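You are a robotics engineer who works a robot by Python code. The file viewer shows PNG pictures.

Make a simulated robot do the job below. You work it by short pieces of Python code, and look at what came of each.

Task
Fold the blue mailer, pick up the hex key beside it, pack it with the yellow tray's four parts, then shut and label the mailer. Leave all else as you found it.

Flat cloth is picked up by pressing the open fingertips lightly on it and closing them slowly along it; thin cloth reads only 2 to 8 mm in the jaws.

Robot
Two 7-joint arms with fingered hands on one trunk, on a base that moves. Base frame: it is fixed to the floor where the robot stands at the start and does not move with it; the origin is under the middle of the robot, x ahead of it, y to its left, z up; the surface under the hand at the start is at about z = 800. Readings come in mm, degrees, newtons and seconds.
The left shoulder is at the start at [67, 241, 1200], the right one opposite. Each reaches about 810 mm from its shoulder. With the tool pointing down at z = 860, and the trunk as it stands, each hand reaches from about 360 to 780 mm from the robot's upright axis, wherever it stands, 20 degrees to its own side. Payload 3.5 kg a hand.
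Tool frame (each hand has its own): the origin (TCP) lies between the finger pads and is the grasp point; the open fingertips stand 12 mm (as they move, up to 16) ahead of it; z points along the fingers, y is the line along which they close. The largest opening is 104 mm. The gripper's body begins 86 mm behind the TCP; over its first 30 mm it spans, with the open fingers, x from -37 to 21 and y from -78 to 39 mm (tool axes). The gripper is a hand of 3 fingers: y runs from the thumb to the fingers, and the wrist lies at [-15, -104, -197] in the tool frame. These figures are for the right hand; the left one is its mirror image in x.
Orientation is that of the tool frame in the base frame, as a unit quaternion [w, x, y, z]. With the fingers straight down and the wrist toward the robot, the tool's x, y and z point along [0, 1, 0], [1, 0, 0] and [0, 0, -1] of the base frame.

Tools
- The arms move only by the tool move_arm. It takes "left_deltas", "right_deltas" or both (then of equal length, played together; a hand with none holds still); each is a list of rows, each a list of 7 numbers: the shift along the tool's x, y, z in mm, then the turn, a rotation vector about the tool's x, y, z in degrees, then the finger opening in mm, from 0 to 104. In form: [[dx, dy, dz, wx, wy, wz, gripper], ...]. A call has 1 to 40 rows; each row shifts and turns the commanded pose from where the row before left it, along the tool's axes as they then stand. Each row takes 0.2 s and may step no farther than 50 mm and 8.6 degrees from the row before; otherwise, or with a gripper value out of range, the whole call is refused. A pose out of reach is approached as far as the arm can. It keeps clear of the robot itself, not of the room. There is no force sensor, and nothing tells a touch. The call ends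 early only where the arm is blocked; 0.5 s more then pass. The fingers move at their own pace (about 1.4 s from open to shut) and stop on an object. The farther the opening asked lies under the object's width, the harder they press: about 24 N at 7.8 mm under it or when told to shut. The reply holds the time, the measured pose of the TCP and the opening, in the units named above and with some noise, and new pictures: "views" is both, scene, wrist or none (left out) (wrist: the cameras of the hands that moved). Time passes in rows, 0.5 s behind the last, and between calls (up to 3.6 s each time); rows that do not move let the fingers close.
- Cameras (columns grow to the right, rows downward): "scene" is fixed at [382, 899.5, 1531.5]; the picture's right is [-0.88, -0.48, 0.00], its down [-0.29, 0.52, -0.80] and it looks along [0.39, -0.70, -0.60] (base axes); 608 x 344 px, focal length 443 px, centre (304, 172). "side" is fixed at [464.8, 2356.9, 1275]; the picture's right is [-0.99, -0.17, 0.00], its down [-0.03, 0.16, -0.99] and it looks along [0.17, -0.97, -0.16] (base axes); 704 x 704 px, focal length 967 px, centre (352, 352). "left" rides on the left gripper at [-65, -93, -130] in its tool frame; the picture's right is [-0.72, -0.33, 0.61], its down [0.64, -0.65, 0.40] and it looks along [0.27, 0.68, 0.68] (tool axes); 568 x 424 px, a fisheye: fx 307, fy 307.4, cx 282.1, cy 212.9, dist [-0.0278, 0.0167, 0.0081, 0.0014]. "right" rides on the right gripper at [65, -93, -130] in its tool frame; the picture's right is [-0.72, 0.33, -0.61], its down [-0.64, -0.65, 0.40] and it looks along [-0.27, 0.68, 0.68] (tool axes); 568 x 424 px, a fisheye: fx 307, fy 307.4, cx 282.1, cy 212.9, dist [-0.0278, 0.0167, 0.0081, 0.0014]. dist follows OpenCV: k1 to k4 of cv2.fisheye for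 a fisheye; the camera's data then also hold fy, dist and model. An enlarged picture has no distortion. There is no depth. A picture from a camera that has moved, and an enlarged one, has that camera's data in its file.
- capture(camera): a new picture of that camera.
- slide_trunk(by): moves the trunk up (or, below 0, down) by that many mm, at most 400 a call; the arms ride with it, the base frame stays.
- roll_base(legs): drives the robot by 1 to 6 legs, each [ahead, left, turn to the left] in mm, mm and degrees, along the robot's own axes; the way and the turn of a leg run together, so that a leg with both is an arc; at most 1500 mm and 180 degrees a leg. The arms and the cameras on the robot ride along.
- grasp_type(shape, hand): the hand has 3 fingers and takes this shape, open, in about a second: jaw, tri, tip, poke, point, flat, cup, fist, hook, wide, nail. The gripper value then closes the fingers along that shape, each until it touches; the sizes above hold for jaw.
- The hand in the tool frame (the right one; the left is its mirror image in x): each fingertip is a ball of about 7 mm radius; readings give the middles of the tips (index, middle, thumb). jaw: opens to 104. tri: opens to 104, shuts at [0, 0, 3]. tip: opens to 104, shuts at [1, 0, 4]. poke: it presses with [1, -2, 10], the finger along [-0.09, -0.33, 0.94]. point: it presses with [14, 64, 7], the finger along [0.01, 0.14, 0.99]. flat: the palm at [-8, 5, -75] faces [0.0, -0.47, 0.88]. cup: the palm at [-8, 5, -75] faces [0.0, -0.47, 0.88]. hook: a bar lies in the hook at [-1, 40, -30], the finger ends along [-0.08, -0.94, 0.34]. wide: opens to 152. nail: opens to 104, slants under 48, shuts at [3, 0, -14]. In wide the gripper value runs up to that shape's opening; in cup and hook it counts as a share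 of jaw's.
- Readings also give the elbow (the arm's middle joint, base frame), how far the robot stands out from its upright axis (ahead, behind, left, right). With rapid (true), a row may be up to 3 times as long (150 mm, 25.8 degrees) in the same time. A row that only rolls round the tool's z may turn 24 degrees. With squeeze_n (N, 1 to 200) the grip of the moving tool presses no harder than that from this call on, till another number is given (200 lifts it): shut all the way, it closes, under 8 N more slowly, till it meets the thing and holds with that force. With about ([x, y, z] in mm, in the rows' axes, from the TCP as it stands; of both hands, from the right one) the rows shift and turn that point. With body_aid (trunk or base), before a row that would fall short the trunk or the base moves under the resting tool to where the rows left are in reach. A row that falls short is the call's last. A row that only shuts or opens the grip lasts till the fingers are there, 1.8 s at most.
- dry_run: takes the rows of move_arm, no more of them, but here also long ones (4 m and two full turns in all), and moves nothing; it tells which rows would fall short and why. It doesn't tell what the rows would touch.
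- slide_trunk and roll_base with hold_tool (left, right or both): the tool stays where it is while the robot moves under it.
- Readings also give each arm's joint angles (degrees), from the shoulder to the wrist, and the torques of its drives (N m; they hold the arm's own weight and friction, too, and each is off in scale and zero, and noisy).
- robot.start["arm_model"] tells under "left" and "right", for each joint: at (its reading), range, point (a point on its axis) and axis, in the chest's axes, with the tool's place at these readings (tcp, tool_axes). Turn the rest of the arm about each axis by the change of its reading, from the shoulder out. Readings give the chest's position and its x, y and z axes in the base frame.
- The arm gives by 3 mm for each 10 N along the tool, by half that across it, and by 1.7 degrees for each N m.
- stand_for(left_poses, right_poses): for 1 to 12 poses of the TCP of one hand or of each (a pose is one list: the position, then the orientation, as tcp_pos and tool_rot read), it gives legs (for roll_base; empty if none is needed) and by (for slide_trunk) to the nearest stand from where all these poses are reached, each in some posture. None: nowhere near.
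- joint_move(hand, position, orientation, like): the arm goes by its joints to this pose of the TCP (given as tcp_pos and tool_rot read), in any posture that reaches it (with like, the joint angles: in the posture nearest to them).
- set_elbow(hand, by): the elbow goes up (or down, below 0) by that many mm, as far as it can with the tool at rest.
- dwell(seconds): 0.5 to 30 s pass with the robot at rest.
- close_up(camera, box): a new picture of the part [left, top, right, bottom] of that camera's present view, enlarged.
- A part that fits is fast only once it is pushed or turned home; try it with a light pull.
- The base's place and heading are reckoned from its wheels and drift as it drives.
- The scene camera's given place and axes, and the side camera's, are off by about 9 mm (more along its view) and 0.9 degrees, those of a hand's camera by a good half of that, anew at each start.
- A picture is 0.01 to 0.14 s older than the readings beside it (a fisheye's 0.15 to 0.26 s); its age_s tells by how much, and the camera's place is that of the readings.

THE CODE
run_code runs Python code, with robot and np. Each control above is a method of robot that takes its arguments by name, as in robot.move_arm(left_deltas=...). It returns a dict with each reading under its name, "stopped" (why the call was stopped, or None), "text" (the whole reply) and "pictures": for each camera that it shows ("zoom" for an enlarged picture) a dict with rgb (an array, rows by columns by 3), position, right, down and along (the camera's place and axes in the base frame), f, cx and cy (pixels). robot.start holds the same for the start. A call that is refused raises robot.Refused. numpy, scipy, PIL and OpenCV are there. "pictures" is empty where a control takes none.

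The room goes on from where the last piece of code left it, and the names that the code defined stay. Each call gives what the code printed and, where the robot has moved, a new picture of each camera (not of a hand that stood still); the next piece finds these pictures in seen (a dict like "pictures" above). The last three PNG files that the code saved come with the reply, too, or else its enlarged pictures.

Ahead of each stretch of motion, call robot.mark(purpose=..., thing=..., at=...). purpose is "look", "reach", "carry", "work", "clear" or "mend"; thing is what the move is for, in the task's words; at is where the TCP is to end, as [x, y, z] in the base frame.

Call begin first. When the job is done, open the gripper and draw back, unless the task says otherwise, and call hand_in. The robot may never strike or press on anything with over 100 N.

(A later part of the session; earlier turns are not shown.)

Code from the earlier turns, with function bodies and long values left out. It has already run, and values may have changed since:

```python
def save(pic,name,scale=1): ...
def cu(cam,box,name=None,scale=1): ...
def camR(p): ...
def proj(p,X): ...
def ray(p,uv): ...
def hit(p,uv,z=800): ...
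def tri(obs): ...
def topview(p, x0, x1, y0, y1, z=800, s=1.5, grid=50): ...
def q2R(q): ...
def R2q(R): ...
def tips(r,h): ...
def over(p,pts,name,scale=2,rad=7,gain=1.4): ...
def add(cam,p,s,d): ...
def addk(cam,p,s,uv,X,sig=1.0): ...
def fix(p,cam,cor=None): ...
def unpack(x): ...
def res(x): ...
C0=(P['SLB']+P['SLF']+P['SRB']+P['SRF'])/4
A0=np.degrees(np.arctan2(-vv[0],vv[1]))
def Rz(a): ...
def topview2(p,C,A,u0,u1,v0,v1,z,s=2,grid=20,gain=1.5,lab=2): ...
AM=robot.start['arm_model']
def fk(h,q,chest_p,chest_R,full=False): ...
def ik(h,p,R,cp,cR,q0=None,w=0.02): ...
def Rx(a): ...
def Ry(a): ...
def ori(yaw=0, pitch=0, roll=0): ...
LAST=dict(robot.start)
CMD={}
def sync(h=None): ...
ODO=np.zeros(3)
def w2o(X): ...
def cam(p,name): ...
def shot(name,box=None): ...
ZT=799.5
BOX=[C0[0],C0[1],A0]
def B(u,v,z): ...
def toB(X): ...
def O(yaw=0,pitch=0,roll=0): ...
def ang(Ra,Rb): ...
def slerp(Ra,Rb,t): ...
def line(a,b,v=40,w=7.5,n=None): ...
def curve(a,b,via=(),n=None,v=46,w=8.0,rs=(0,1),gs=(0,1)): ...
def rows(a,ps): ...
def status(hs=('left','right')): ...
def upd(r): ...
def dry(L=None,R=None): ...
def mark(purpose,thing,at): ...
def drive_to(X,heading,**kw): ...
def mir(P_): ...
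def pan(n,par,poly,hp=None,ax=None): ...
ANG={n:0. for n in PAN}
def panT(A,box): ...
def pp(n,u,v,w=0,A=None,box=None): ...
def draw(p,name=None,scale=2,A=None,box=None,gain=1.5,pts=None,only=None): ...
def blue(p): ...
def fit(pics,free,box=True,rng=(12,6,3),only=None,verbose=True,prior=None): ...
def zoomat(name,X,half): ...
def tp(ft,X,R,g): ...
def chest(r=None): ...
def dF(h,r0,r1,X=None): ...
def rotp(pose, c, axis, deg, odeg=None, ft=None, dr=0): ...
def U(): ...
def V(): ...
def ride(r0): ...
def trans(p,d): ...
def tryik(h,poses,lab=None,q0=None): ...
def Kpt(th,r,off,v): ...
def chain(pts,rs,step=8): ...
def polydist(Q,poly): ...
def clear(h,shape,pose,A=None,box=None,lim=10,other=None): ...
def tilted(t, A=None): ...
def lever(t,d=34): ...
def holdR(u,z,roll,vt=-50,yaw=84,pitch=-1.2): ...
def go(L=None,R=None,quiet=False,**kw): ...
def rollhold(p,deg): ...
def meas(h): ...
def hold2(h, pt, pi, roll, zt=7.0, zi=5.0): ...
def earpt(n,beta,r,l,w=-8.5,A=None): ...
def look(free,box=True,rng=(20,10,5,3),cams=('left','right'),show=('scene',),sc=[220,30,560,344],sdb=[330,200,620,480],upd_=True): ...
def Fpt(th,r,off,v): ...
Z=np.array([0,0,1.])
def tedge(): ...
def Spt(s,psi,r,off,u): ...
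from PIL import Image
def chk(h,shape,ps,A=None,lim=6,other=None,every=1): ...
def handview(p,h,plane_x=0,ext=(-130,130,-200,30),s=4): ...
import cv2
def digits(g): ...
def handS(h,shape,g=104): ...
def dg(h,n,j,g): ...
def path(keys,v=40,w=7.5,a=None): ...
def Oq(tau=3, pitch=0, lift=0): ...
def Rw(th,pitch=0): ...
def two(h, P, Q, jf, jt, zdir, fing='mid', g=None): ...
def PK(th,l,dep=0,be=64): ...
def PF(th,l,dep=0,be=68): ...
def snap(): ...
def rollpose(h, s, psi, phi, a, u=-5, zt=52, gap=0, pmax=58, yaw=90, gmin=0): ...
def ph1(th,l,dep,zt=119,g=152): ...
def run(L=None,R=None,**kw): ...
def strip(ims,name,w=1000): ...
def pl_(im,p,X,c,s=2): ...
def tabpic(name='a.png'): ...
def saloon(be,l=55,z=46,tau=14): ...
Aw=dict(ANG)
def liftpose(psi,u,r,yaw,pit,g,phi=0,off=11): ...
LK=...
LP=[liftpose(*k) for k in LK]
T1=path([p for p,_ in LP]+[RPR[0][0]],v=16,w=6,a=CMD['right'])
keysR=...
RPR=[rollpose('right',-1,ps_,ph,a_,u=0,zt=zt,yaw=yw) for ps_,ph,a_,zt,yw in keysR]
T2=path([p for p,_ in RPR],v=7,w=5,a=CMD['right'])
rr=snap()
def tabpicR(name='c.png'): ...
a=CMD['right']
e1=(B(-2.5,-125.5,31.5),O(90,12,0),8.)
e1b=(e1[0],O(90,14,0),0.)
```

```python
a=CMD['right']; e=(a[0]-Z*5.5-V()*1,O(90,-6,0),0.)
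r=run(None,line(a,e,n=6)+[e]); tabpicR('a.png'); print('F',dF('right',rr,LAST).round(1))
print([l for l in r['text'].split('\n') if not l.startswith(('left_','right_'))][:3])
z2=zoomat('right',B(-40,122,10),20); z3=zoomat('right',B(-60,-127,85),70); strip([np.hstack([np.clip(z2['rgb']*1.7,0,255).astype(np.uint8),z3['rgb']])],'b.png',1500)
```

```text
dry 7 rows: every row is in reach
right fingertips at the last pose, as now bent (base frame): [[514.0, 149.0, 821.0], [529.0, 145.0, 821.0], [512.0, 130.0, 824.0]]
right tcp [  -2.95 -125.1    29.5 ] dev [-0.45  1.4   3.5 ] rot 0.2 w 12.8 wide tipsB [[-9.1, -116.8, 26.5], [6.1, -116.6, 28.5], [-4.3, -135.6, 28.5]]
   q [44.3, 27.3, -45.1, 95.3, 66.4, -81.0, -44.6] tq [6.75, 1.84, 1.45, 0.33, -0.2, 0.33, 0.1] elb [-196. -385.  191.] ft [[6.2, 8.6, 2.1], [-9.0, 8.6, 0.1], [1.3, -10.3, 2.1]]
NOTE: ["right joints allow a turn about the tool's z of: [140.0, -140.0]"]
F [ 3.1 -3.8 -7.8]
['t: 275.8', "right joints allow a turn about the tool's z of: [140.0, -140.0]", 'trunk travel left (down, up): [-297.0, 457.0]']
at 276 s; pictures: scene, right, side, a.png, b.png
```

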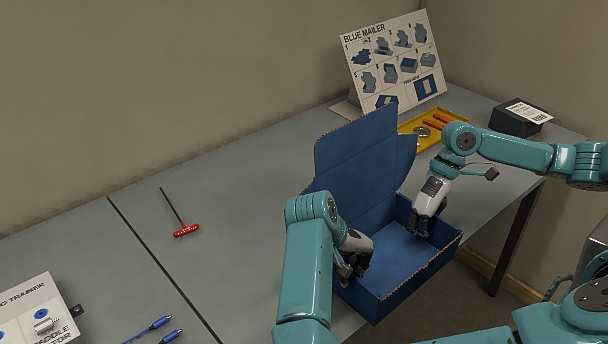

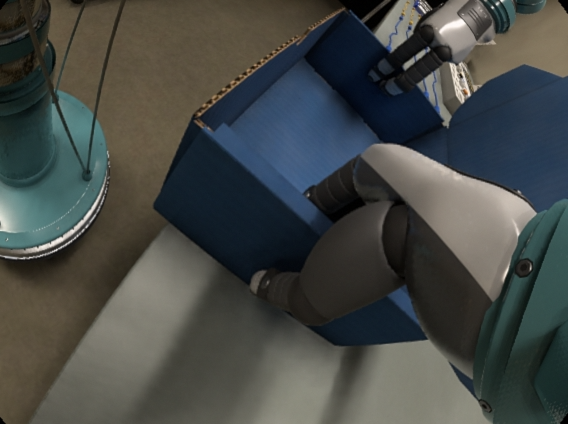

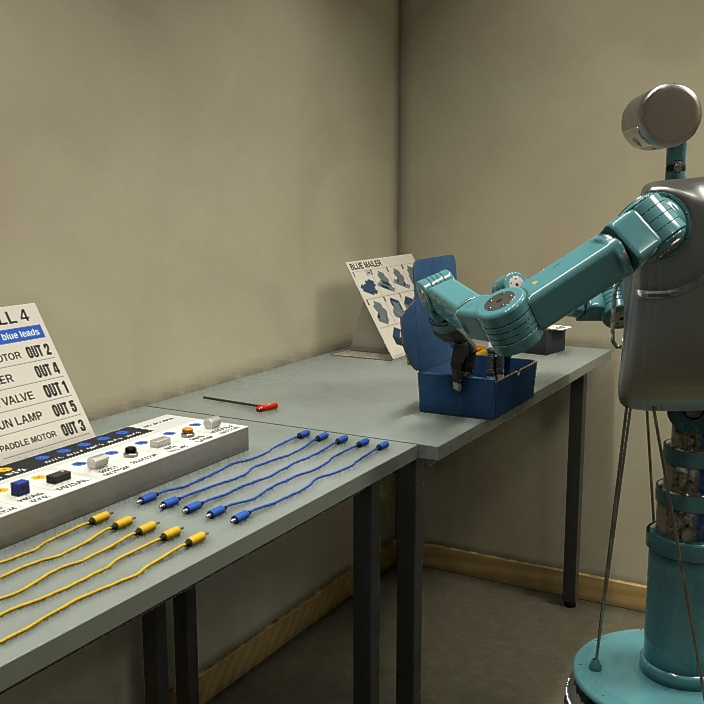

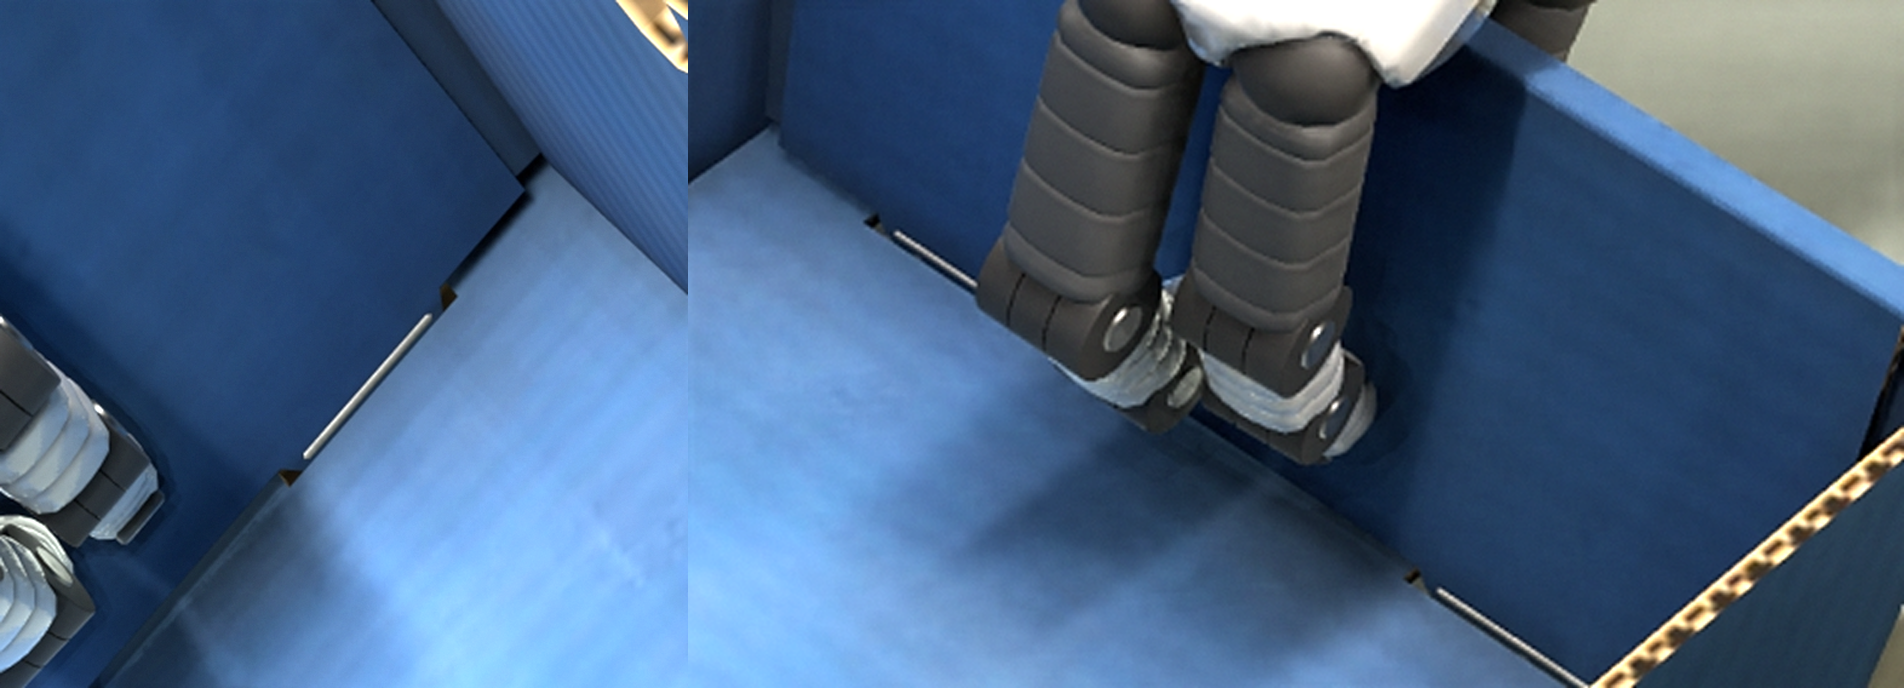

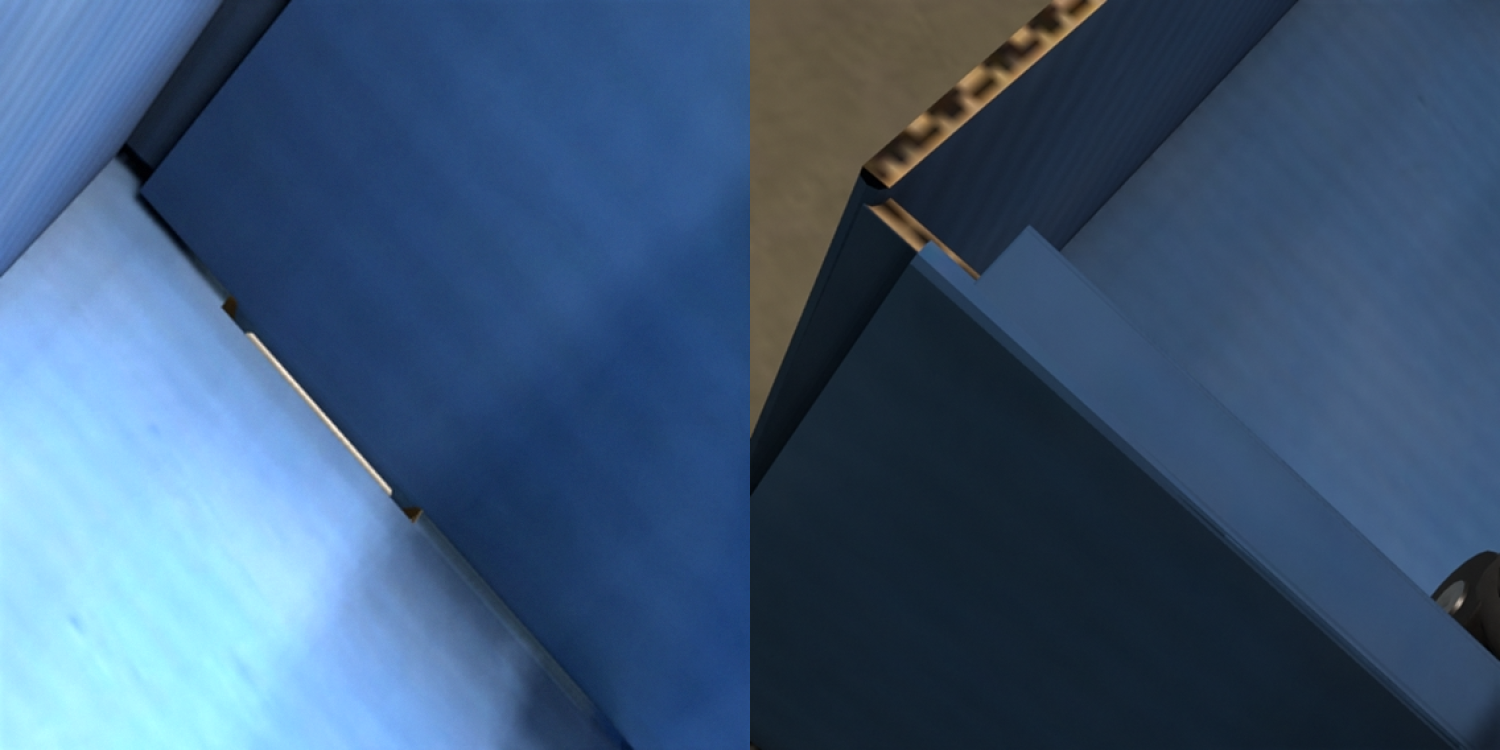

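```python
print(C0,A0)
pk=shot('scene',[145,175,215,245]); pt=shot('scene',[385,100,480,160]); pL=shot('scene',[480,90,560,150])
for p,n in ((pk,'a.png'),(pt,'b.png'),(pL,'c.png')): Image.fromarray(p['rgb']).resize((p['rgb'].shape[1]*2,p['rgb'].shape[0]*2),Image.BICUBIC).save(n)
```

```text
[720.86 186.04 801.91] -17.465101222413075
at 276 s; pictures: a.png, b.png, c.png
```

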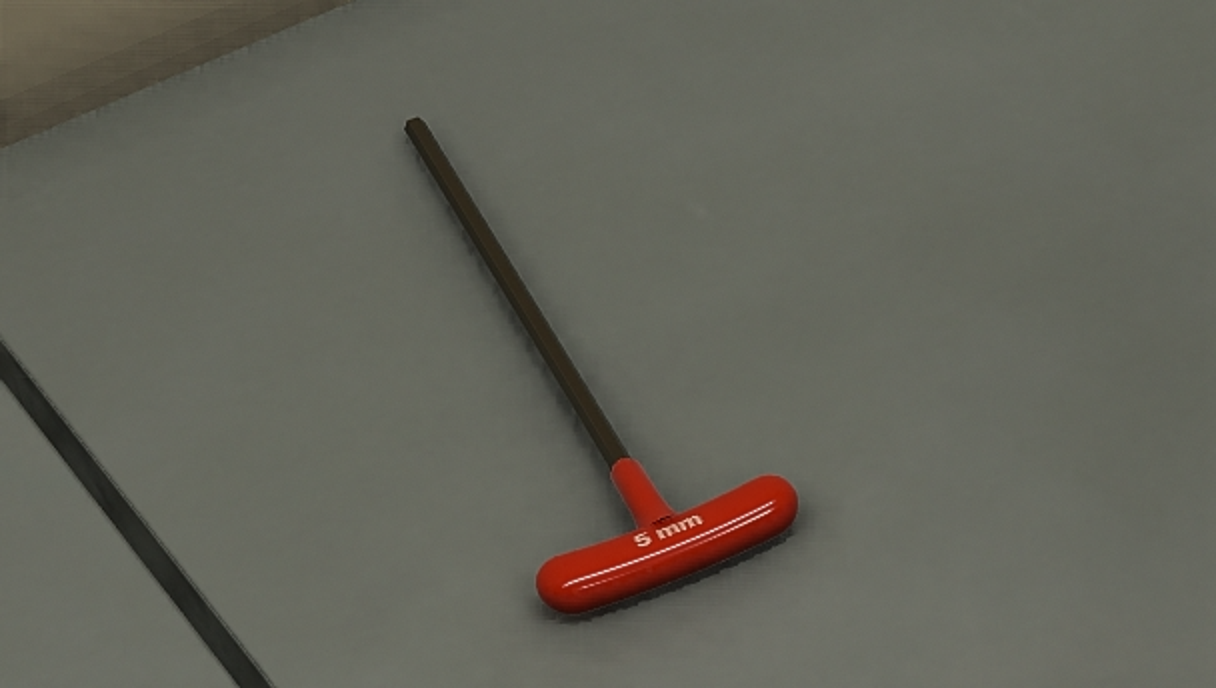

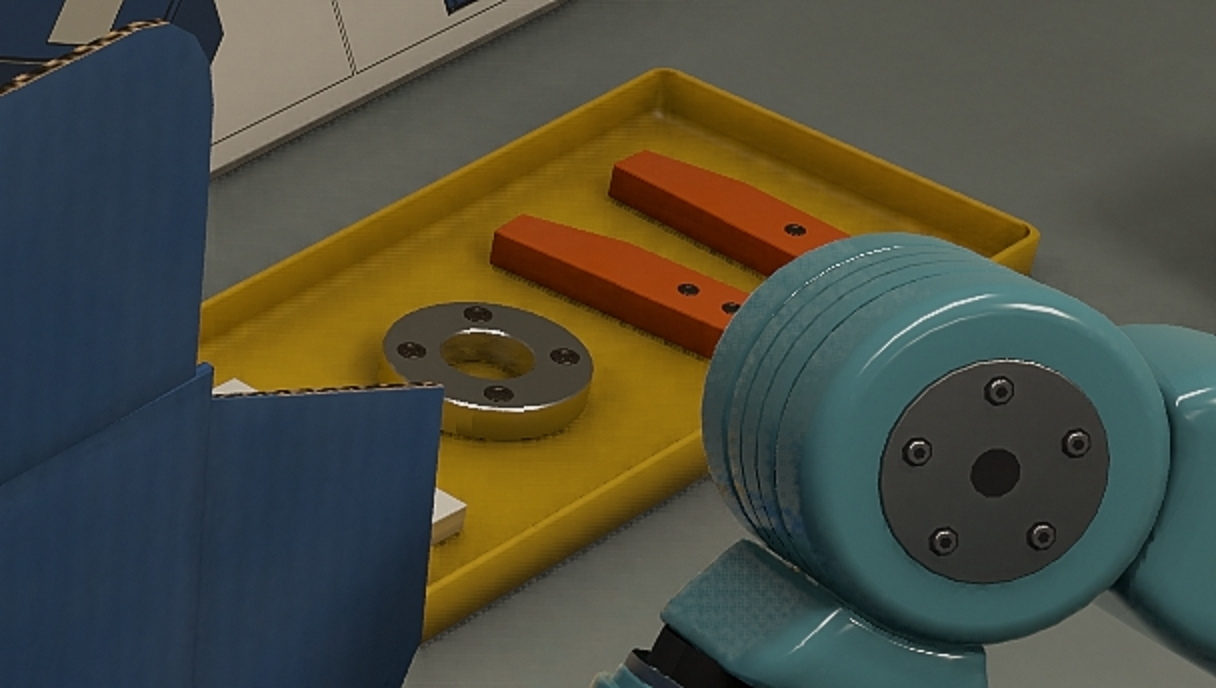

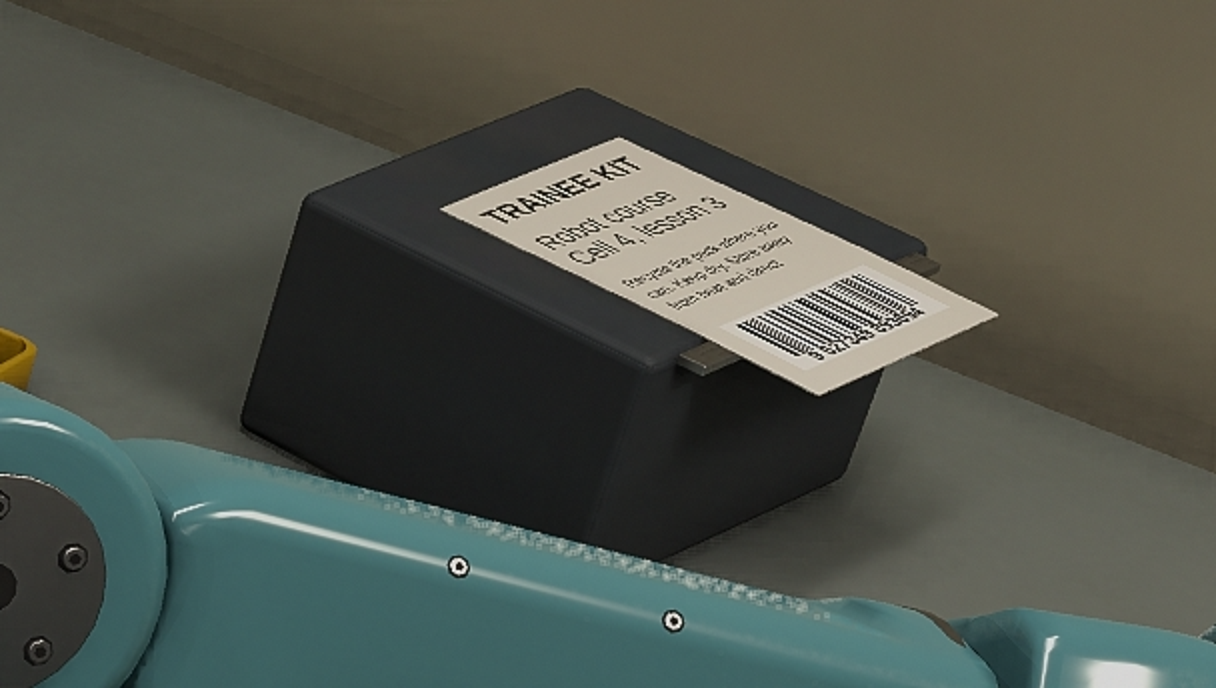

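```python
def W_(u,v,z=0): return w2o(np.array([C0[0],C0[1],ZT])+Rz(A0)@np.array([u,v,z],float))
def toW(X): return (np.asarray(X,float)-W_(0,0,0))@Rz(A0+ODO[2])
def H_(p,x,y,z,s=2): return hit(p,(x/s,y/s),ZT+z)
KH1=H_(pk,567,584,8.5); KH2=H_(pk,770,503,8.5); KN=H_(pk,624,468,7.5); KT=H_(pk,414,126,3); KC=H_(pk,667,548,8.5)
for n,X in (('h1',KH1),('h2',KH2),('neck end',KN),('tip',KT),('centre',KC)): print(n,toW(X).round(1))
print('handle dia',np.linalg.norm(H_(pk,567,584,8.5)-H_(pk,536,588,8.5)))
print('flange',toW(H_(pt,488,357,15)).round(1),'dia',np.linalg.norm(H_(pt,383,355,15)-H_(pt,594,368,15)))
print('finger tips',toW(H_(pt,510,223,18)).round(),toW(H_(pt,628,158,18)).round(),'holes',toW(H_(pt,688,289,18)).round(),toW(H_(pt,795,230,18)).round())
for z in (65,72,80): print(z,[toW(H_(pL,x,y,z)).round().tolist() for x,y in ((440,209),(619,137),(999,315),(820,396))])
print('disp base',toW(H_(pL,243,428,0)).round(),toW(H_(pL,845,476,0)).round())
x,y,hd=LAST['robot x, y, heading']; print('robot in table frame',toW([x,y,ZT]).round(),hd-A0,'box',toW(B(0,0,0)).round(),BOX[2]-A0)
cp,cR=chest(); cloc=Rz(-hd)@(cp-[x,y,0]); cRl=Rz(-hd)@cR; print(cloc)
def chest_at(u,v,h,dz=0):
    P=W_(u,v,0); return Rz(A0+h)@cloc+[P[0],P[1],dz],Rz(A0+h)@cRl
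def OW(yaw=0,pitch=0,roll=0): return ori(yaw+A0+ODO[2],pitch,roll)
def reach(h,P,R,st,seeds=None):
    cp_,cR_=chest_at(*st); best=None
    for q0 in seeds or [LAST[h+'_joint angles'],AM[h]['at'],[20,30,-20,80,0,-70,0],[20,40,-20,80,120,-60,-90]]:
        q,e=ik(h,P,R,cp_,cR_,q0)
        if best is None or e<best[1]-0.5: best=(q,e)
    return '%4.0f'%best[1]+str(np.round(best[0]).astype(int))
for st in [(-480,-130,0),(-480,-60,0),(-480,-200,0)]:
    print(st)
    for yw,pi,ro in [(-100,0,0),(-100,0,25),(-100,0,-25),(80,0,0),(-10,0,0),(-10,25,0)]: print('  key',yw,pi,ro,reach('left',W_(232,278,12),OW(yw,pi,ro),st))
    for nm,u,v,yw in [('plate',105,-400,0),('plate',105,-400,80),('flange',100,-490,0),('f1',100,-550,80),('f2',100,-605,80),('f2',100,-605,0),('f2',100,-605,-100)]: print('  ',nm,yw,reach('right',W_(u,v,18),OW(yw,0,0),st))
```

```text
h1 [210.7 309.    8.5]
h2 [202.3 259.3   8.5]
neck end [237.8 278.6   7.5]
tip [398.8 250.7   3. ]
centre [205.5 285.4   8.5]
handle dia 7.092326096968234
flange [  92.  -475.8   15. ] dia 55.738617632436174
finger tips [ 128. -535.   18.] [ 127. -590.   18.] holes [  74. -541.   18.] [  72. -590.   18.]
65 [[-46.0, -706.0, 65.0], [-59.0, -782.0, 65.0], [-173.0, -760.0, 65.0], [-160.0, -685.0, 65.0]]
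72 [[-51.0, -693.0, 72.0], [-64.0, -768.0, 72.0], [-177.0, -746.0, 72.0], [-164.0, -672.0, 72.0]]
80 [[-56.0, -678.0, 80.0], [-69.0, -752.0, 80.0], [-181.0, -730.0, 80.0], [-169.0, -657.0, 80.0]]
disp base [ -24. -672.    0.] [-148. -771.    0.]
robot in table frame [-629.    1.    0.] -0.4348987775869233 box [-175.   19.    0.] -1.647001762986477
[  43.79   -0.57 1204.4 ]
(-480, -130, 0)
  key -100 0 0  108[  76   24  -47   11   85  -68 -123]
  key -100 0 25   70[  72   27  -46   11   98  -61 -141]
  key -100 0 -25  154[  78   22  -51   11   79  -74 -109]
  key 80 0 0   44[ 75  12 -58  11  19 -60  93]
  key -10 0 0   23[ 74  23 -57  11  84 -36 -36]
  key -10 25 0    0[ 59  27 -26  23  99 -26 -71]
   plate 0    0[ 34  24 -20  87  20 -70  18]
   plate 80    0[ 62  24 -34  38  78 -81 -86]
   flange 0    0[ 33  33 -15  83  31 -65   9]
   f1 80   20[  72   30  -28   11   74  -83 -111]
   f2 80   37[  71   34  -26   11   73  -82 -115]
   f2 0    0[ 38  45 -18  66  51 -55  -6]
   f2 -100    0[ 60  20 -22  38  -7 -92  96]
(-480, -60, 0)
  key -100 0 0   94[  78   20  -67   11  103  -66 -118]
  key -100 0 25   54[  73   21  -47   11   98  -61 -137]
  key -100 0 -25  142[  79   18  -56   11   85  -74 -104]
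  key 80 0 0   41[ 76   6 -62  11  21 -64  98]
  key -10 0 0    9[ 74  17 -57  11  77 -37 -27]
  key -10 25 0    0[ 51  29 -35  45  69 -19 -28]
   plate 0    0[ 34  31 -16  83  29 -66  11]
   plate 80    3[  72   23  -33   12   78  -82 -104]
   flange 0    0[ 35  41 -16  74  42 -59   1]
   f1 80   42[  71   35  -26   11   73  -81 -116]
   f2 80   61[  71   39  -24   11   72  -79 -119]
   f2 0    0[ 47  47 -24  48  65 -50 -23]
   f2 -100    3[ 72  22 -28  12  -2 -74  93]
(-480, -200, 0)
  key -100 0 0  125[  77   30  -60   11   97  -65 -127]
  key -100 0 25   90[  72   31  -44   11   97  -60 -144]
  key -100 0 -25  169[  79   27  -64   11   89  -71 -114]
  key 80 0 0   53[ 74  17 -47  11  11 -54  87]
  key -10 0 0   41[ 72  28 -52  11  86 -34 -44]
  key -10 25 0   21[ 63  29 -27  11 113 -29 -87]
   plate 0    0[ 36  17 -25  88  12 -73  24]
   plate 80    0[ 60  21 -37  47  76 -77 -75]
   flange 0    0[ 33  26 -18  88  22 -69  16]
   f1 80    3[  72   25  -33   12   78  -83 -105]
   f2 80   16[  72   28  -25   11   71  -83 -110]
   f2 0    0[ 34  38 -15  78  38 -61   5]
   f2 -100    0[  57   15  -21   46  -11 -100  100]
at 276 s; pictures: none, as the robot has not moved
```

```python
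a=CMD['left']; b=CMD['right']; d=W_(41,22,16)-W_(0,0,0)
L=curve(a,(a[0]+d,a[1],0.),via=[a[0]+Z*18],n=5); R_=curve(b,(b[0]+d,b[1],0.),via=[b[0]+Z*18],n=5)
mark('carry','blue mailer (onto the middle of the table)',b[0]+W_(200,-109,0)-W_(0,0,0))
run(L,R_)
r0=snap(); Pb=B(0,0,0)+d*[1,1,0]
drive_to(W_(-470,-130),A0-0.3); ride(r0)
a_=r0['robot x, y, heading']; b_=LAST['robot x, y, heading']; Pn=Rz(b_[2]-a_[2])@(Pb-[a_[0],a_[1],0])+[b_[0],b_[1],0]
BOX[:]=[Pn[0],Pn[1],BOX[2]+b_[2]-a_[2]]; status()
a=CMD['left']; b=CMD['right']
run(line(a,(a[0]-Z*14,a[1],0.),n=3),line(b,(b[0]-Z*14,b[1],0.),n=3))
def refit(free=('F','K'),hands=('left','right'),rng=(14,8,4,3),sc=[200,20,540,330],show=True):
    ph=[shot(h) for h in hands]; pf=[shot('scene',sc),shot('side',[330,200,620,480])]
    A1,b1=fit(ph,list(free),rng=rng); A2,b2=fit(pf,list(free),rng=rng)
    return ph,pf,A1,b1,A2,b2
ph,pf,A1,b1,A2,b2=refit(); draw(ph[0],'a.png',2,A=A1,box=b1); draw(ph[1],'b.png',2,A=A1,box=b1); draw(pf[0],'c.png',2,A=A2,box=b2)
```

```text
dry 5 rows: every row is in reach
left fingertips at the last pose, as now bent (base frame): [[630.0, 380.0, 872.0], [647.0, 373.0, 873.0], [642.0, 395.0, 876.0]]
right fingertips at the last pose, as now bent (base frame): [[558.0, 157.0, 838.0], [574.0, 152.0, 840.0], [557.0, 138.0, 840.0]]
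left tcp [ 32.68 148.02  76.1 ] dev [ 0.63  0.46 -0.4 ] rot 0.3 w 4.1 jaw tipsB [[26.5, 139.6, 70.9], [44.5, 138.8, 70.9], [32.6, 157.9, 75.3]]
   q [58.4, 37.6, -52.8, 88.2, 84.5, -80.0, -54.6] tq [16.68, 0.17, 3.49, 3.58, 1.02, 0.94, 0.04] elb [-187.  379.  258.] ft [[-6.0, 9.1, 4.3], [12.0, 9.4, 4.2], [-0.3, -9.7, 1.8]]
right tcp [  35.66 -103.68   39.4 ] dev [-2.21 -0.31 -2.6 ] rot 0.3 w 10.9 wide tipsB [[30.1, -95.2, 34.8], [44.7, -95.2, 38.3], [36.9, -113.8, 38.6]]
   q [51.0, 20.7, -46.0, 83.9, 66.6, -82.0, -47.4] tq [12.36, -0.82, 3.92, 3.35, 1.0, 0.88, 0.21] elb [-167. -355.  204.] ft [[5.6, 8.9, 3.7], [-9.0, 8.6, 0.1], [-1.3, -10.0, 1.9]]
NOTE: ["left joints allow a turn about the tool's z of: [130.0, -130.0]", "right joints allow a turn about the tool's z of: [140.0, -80.0]"]
robot [229.1, 200.3, -17.9] target [233.81 203.09] -17.765101222413076
left tcp [ -9.34 131.19  75.4 ] dev [-1.02  6.76 -1.1 ] rot 0.6 w 4.0 jaw tipsB [[-15.5, 122.7, 70.2], [2.5, 122.1, 70.2], [-9.5, 141.0, 74.6]]
   q [58.4, 37.7, -52.9, 88.2, 84.5, -79.9, -54.6] tq [15.98, 1.26, 3.27, 3.69, 0.98, 0.71, 0.12] elb [-229.  362.  258.] ft [[-6.0, 9.1, 4.3], [12.0, 9.4, 4.2], [-0.3, -9.7, 1.8]]
right tcp [  -2.81 -121.92   40.8 ] dev [-0.31  4.58 -1.2 ] rot 0.2 w 8.8 wide tipsB [[-10.4, -113.7, 36.8], [7.3, -113.1, 38.7], [-3.5, -132.2, 39.1]]
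   q [50.9, 20.7, -46.0, 83.9, 66.6, -81.9, -47.6] tq [12.31, -0.25, 4.01, 3.64, 0.98, 0.7, 0.26] elb [-207. -373.  208.] ft [[7.6, 8.6, 3.1], [-10.1, 9.0, 1.2], [0.7, -10.0, 2.8]]
dry 3 rows: every row is in reach
left fingertips at the last pose, as now bent (base frame): [[738.0, 210.0, 856.0], [755.0, 204.0, 856.0], [750.0, 225.0, 860.0]]
right fingertips at the last pose, as now bent (base frame): [[666.0, -14.0, 821.0], [682.0, -19.0, 823.0], [666.0, -34.0, 824.0]]
left tcp [ -8.1  133.11  65.2 ] dev [0.22 8.68 2.7 ] rot 0.7 w 4.1 jaw tipsB [[-14.3, 125.9, 60.0], [3.7, 123.9, 60.2], [-8.2, 142.9, 64.4]]
   q [57.3, 37.5, -53.0, 86.9, 84.1, -78.7, -56.3] tq [11.7, 0.52, 2.2, 3.65, 1.07, 0.51, 0.21] elb [-233.  361.  252.] ft [[-6.1, 7.8, 4.4], [12.0, 9.4, 4.2], [-0.3, -9.7, 1.8]]
right tcp [  -2.33 -119.64   34.  ] dev [0.17 6.86 6.  ] rot 0.3 w 9.4 wide tipsB [[-7.2, -111.0, 29.7], [8.4, -111.0, 32.4], [-3.0, -129.9, 32.2]]
   q [50.6, 20.4, -46.1, 83.0, 66.5, -80.9, -48.6] tq [5.06, 1.85, 0.33, -0.87, -1.17, 0.79, 0.06] elb [-208. -374.  202.] ft [[4.9, 9.1, 3.4], [-10.8, 8.7, 0.7], [0.7, -10.0, 2.8]]
NOTE: ["left joints allow a turn about the tool's z of: [130.0, -130.0]", "right joints allow a turn about the tool's z of: [150.0, -70.0]"]
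fit n 595 med res 0.99 box [713.95  95.95 -19.36] d [-0.79  6.79] -0.25 {'F': np.float64(85.5), 'K': np.float64(84.9)}
fit n 744 med res 1.02 box [714.39  95.77 -19.28] d [-0.31  6.76] -0.16 {'F': np.float64(83.7), 'K': np.float64(85.1)}
at 280 s; pictures: scene, right, left, side, a.png, b.png, c.png
```

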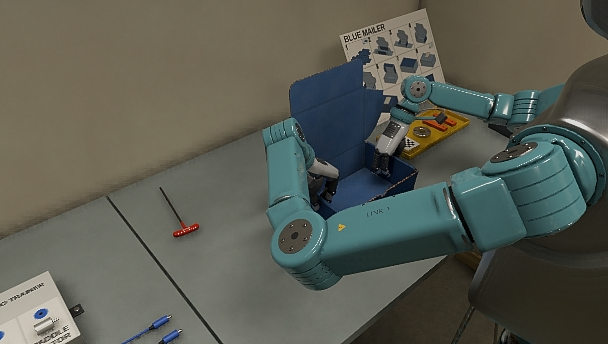

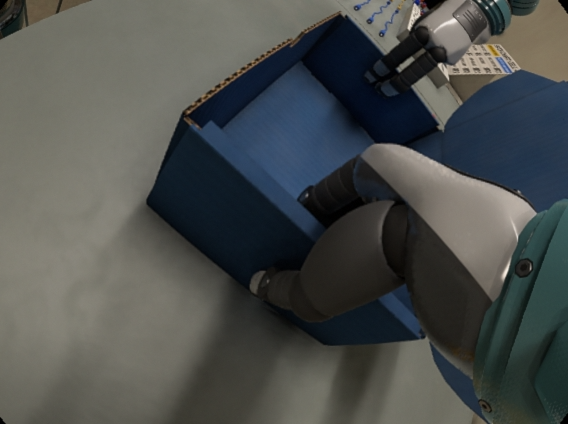

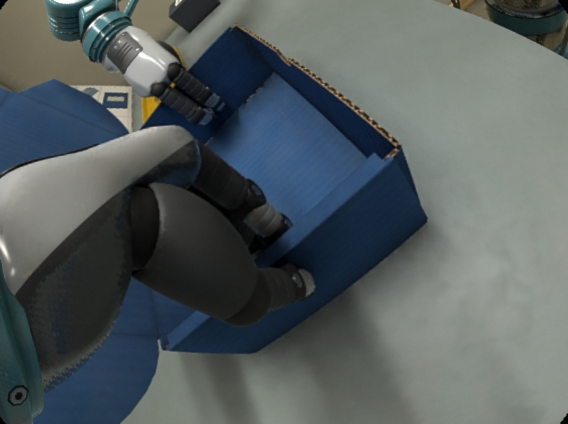

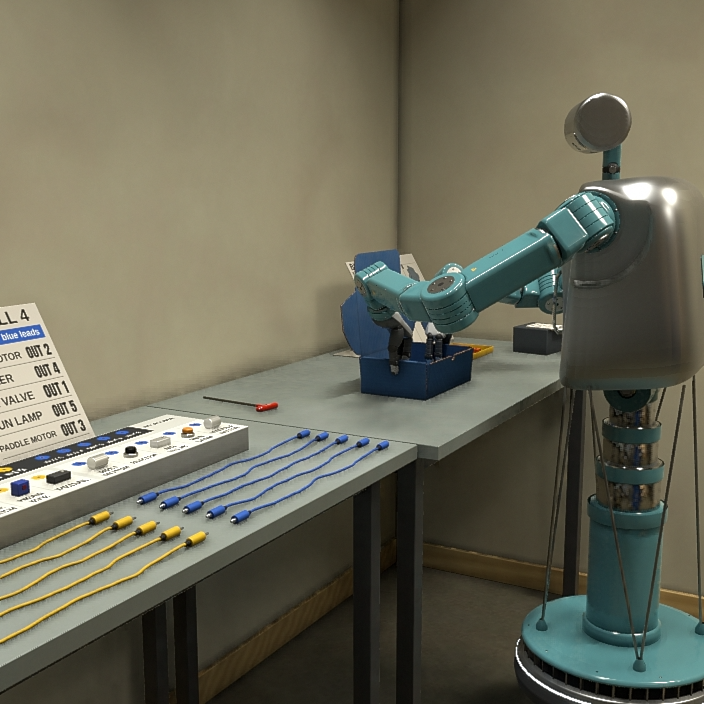

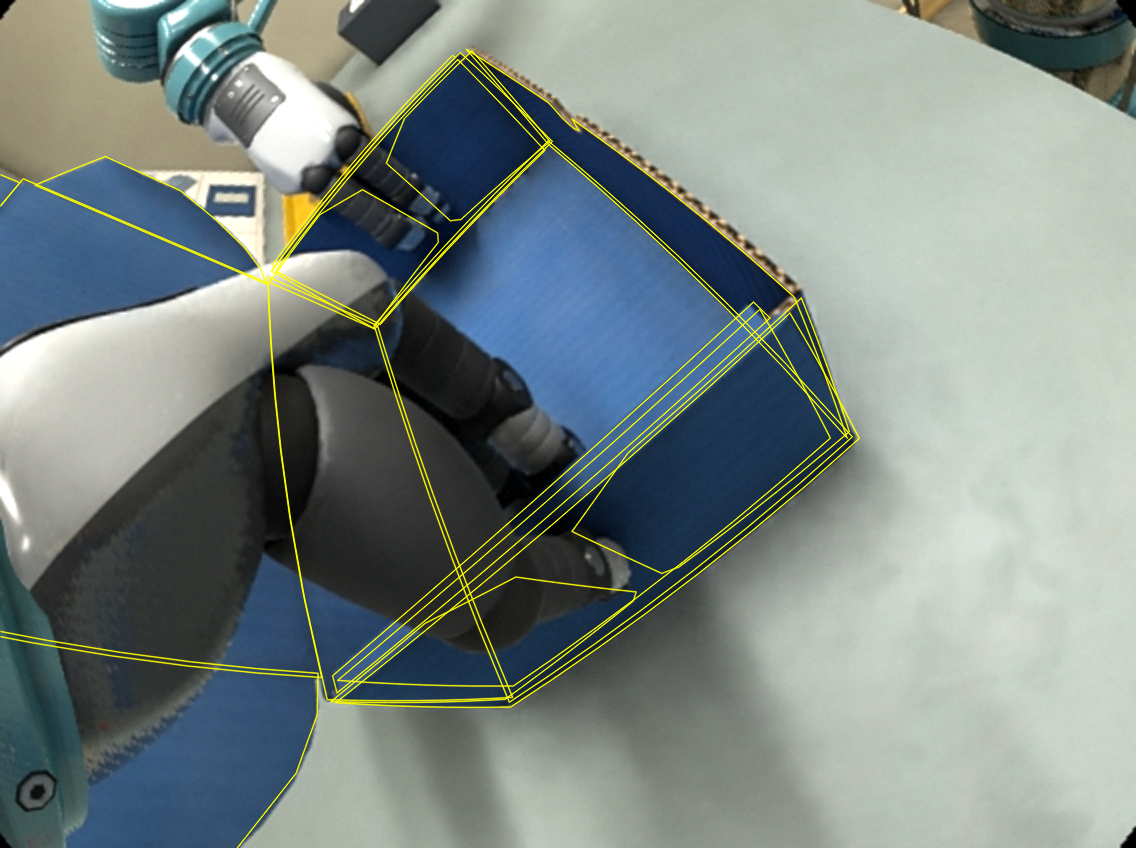

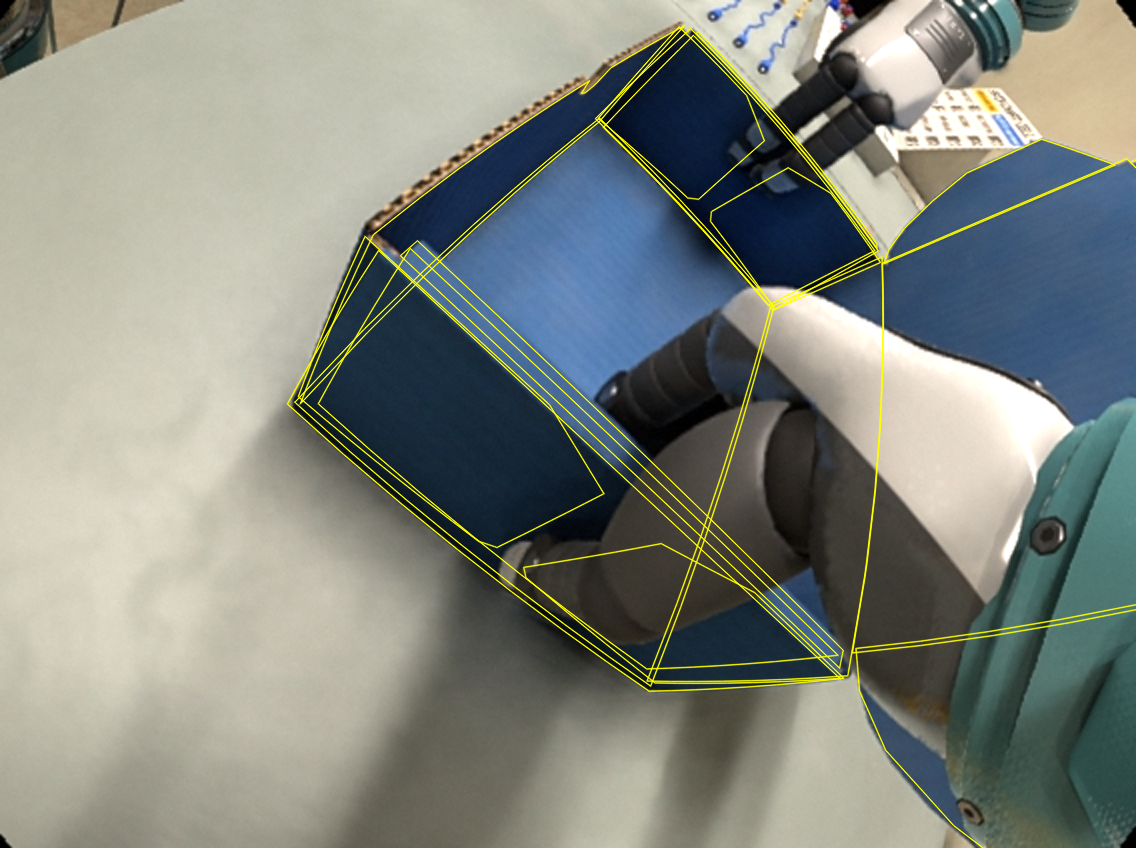

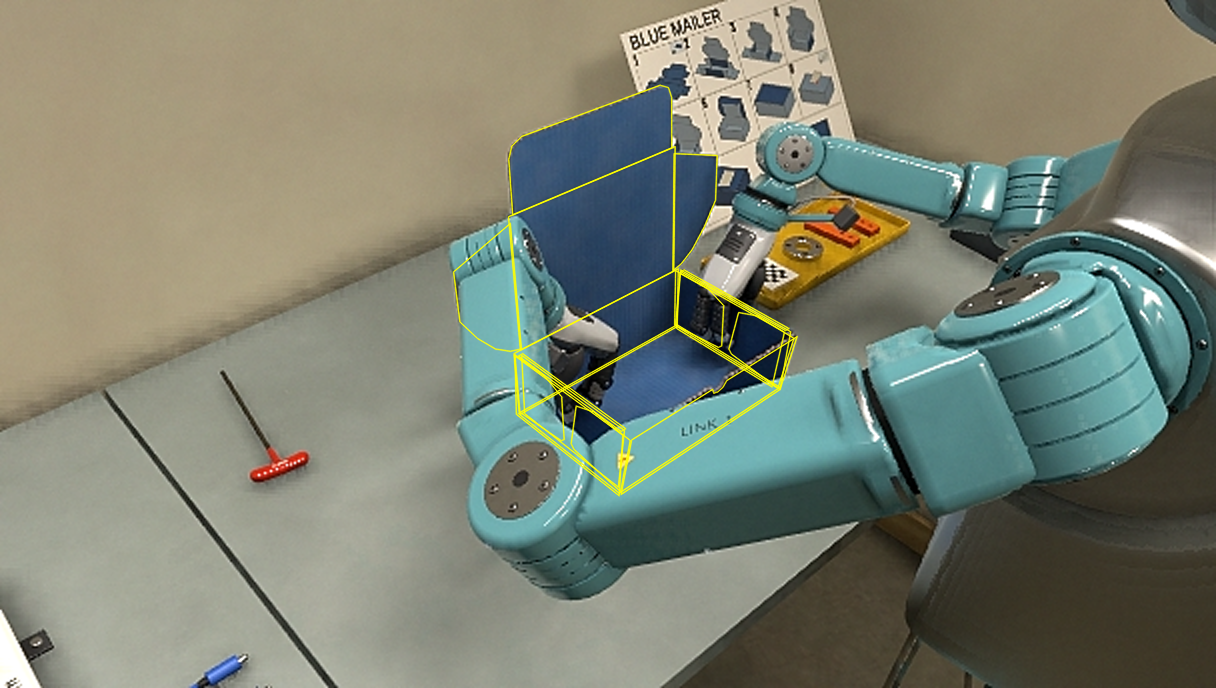

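```python
BOX[:]=b1; ANG.update(F=85,K=85)
x,y,hd=LAST['robot x, y, heading']; print(x,y,hd)
for h in CMD: CMD[h]=(CMD[h][0]+[x-229.1,y-200.3,0],CMD[h][1],CMD[h][2])
def tabs4(name):
    ims=[]
    for c,s in (('left',-1),('right',1)):
        z=zoomat(c,B(-43,s*122,6),15); ims.append(np.clip(z['rgb']*1.7,0,255).astype(np.uint8))
    Image.fromarray(np.hstack(ims)).resize((1400,700),Image.BICUBIC).save(name)
tabs4('a.png')
PP={}
for h,s in (('left',1),('right',-1)):
    a=CMD[h]; G_=56; f=(dg(h,'idx',3,G_)+dg(h,'mid',3,G_))/2; Rr_=O(-s*90,-4,0)
    o=(a[0]+Z*5,a[1],18.); top=tp(f,B(0,s*125,101),Rr_,G_); dn=tp(f,B(0,s*125,84.5),Rr_,G_)
    PP[h]=[o]+curve(o,top,via=[B(-5,s*126.5,95),B(-3,s*130,112)],gs=(0.15,0.9),n=6)+line(top,dn,n=4)+[dn]
    chk(h,'jaw',PP[h][:8],lim=1)
r0=snap(); mark('work','blue mailer (press the tops of the side walls)',PP['right'][-1][0])
run(PP['left'][:7],PP['right'][:7]); r1=snap()
r=run(PP['left'][7:],PP['right'][7:]); print(dF('left',r1,LAST).round(1),dF('right',r1,LAST).round(1)); tabs4('b.png')
```

```text
229.3 199.9 -17.9
left 0 [ -8. 117.  68.] {'thb:FEL': -1.6, 'thb:SL': -5.2, 'thb:TL': -2.0, 'thb:IL': 0.8}
left 1 [ -7. 121.  77.] {'thb:SL': -1.5, 'thb:TL': 0.8}
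right 0 [  -1. -134.   33.] {'mid:KER': 0.4, 'mid:IR': -2.6, 'idx:FER': 0.2, 'idx:IR': -2.8}
right 1 [  -2. -131.   54.] {'mid:IR': 0.0, 'idx:IR': -0.2}
dry 7 rows: every row is in reach
left fingertips at the last pose, as now bent (base frame): [[757.0, 249.0, 901.0], [774.0, 242.0, 901.0], [768.0, 264.0, 904.0]]
right fingertips at the last pose, as now bent (base frame): [[658.0, -38.0, 901.0], [673.0, -43.0, 903.0], [657.0, -57.0, 903.0]]
left tcp [ -3.71 165.47 107.9 ] dev [-1.21  6.09  0.76] rot 0.7 w 59.1 jaw tipsB [[-9.6, 122.5, 103.1], [6.8, 122.9, 102.6], [-3.7, 200.3, 106.5]]
   q [59.2, 42.9, -48.3, 88.2, 89.9, -83.1, -57.7] tq [14.67, 5.67, 3.49, 1.28, -0.06, -0.14, 0.01] elb [-241.  377.  272.] ft [[-6.2, 43.2, 1.9], [10.2, 42.9, 2.6], [0.2, -34.7, 3.7]]
right tcp [  -2.53 -154.95  104.7 ] dev [-0.03  4.43 -2.44] rot 0.8 w 61.6 wide tipsB [[-9.0, -110.2, 99.0], [7.4, -109.8, 97.8], [-2.7, -190.6, 104.4]]
   q [54.0, 25.4, -41.3, 91.5, 72.5, -88.8, -43.8] tq [12.08, 3.44, 4.51, 2.11, 0.46, 0.19, 0.16] elb [-200. -406.  222.] ft [[6.2, 45.1, 2.0], [-10.2, 45.5, 3.2], [0.4, -35.5, 3.2]]
NOTE: ["left joints allow a turn about the tool's z of: [130.0, -130.0]", "right joints allow a turn about the tool's z of: [110.0, -130.0]"]
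dry 5 rows: every row is in reach
left fingertips at the last pose, as now bent (base frame): [[746.0, 215.0, 884.0], [761.0, 210.0, 884.0], [777.0, 287.0, 889.0]]
right fingertips at the last pose, as now bent (base frame): [[669.0, -4.0, 882.0], [685.0, -9.0, 882.0], [648.0, -81.0, 887.0]]
left tcp [ -5.4  161.81  92.8 ] dev [-2.9   2.42  2.16] rot 0.9 w 57.0 jaw tipsB [[-10.7, 126.6, 86.6], [5.3, 126.8, 87.1], [-5.8, 197.9, 92.0]]
   q [57.6, 42.3, -48.6, 87.4, 89.4, -81.4, -59.1] tq [13.82, 10.92, 2.99, -1.72, -2.6, -1.64, -0.12] elb [-244.  374.  262.] ft [[-5.4, 35.5, 4.2], [10.6, 35.3, 3.8], [-0.3, -36.0, 2.8]]
right tcp [  -3.2  -150.32   87.5 ] dev [-0.7   9.07 -3.14] rot 0.8 w 59.5 wide tipsB [[-10.1, -112.5, 81.1], [8.5, -111.5, 81.7], [-1.8, -186.9, 86.5]]
   q [52.4, 24.9, -41.6, 90.2, 72.0, -86.4, -45.7] tq [11.85, 8.1, 5.24, 0.58, -1.35, -1.62, 0.15] elb [-203. -401.  219.] ft [[6.5, 38.2, 4.0], [-12.1, 39.0, 3.4], [-1.0, -36.5, 3.3]]
NOTE: ["left joints allow a turn about the tool's z of: [130.0, -130.0]", "right joints allow a turn about the tool's z of: [130.0, -130.0]"]
[ 0.5 11.6 -3.5] [  0.1 -10.8  -0.6]
at 284 s; pictures: scene, right, left, side, a.png, b.png
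```

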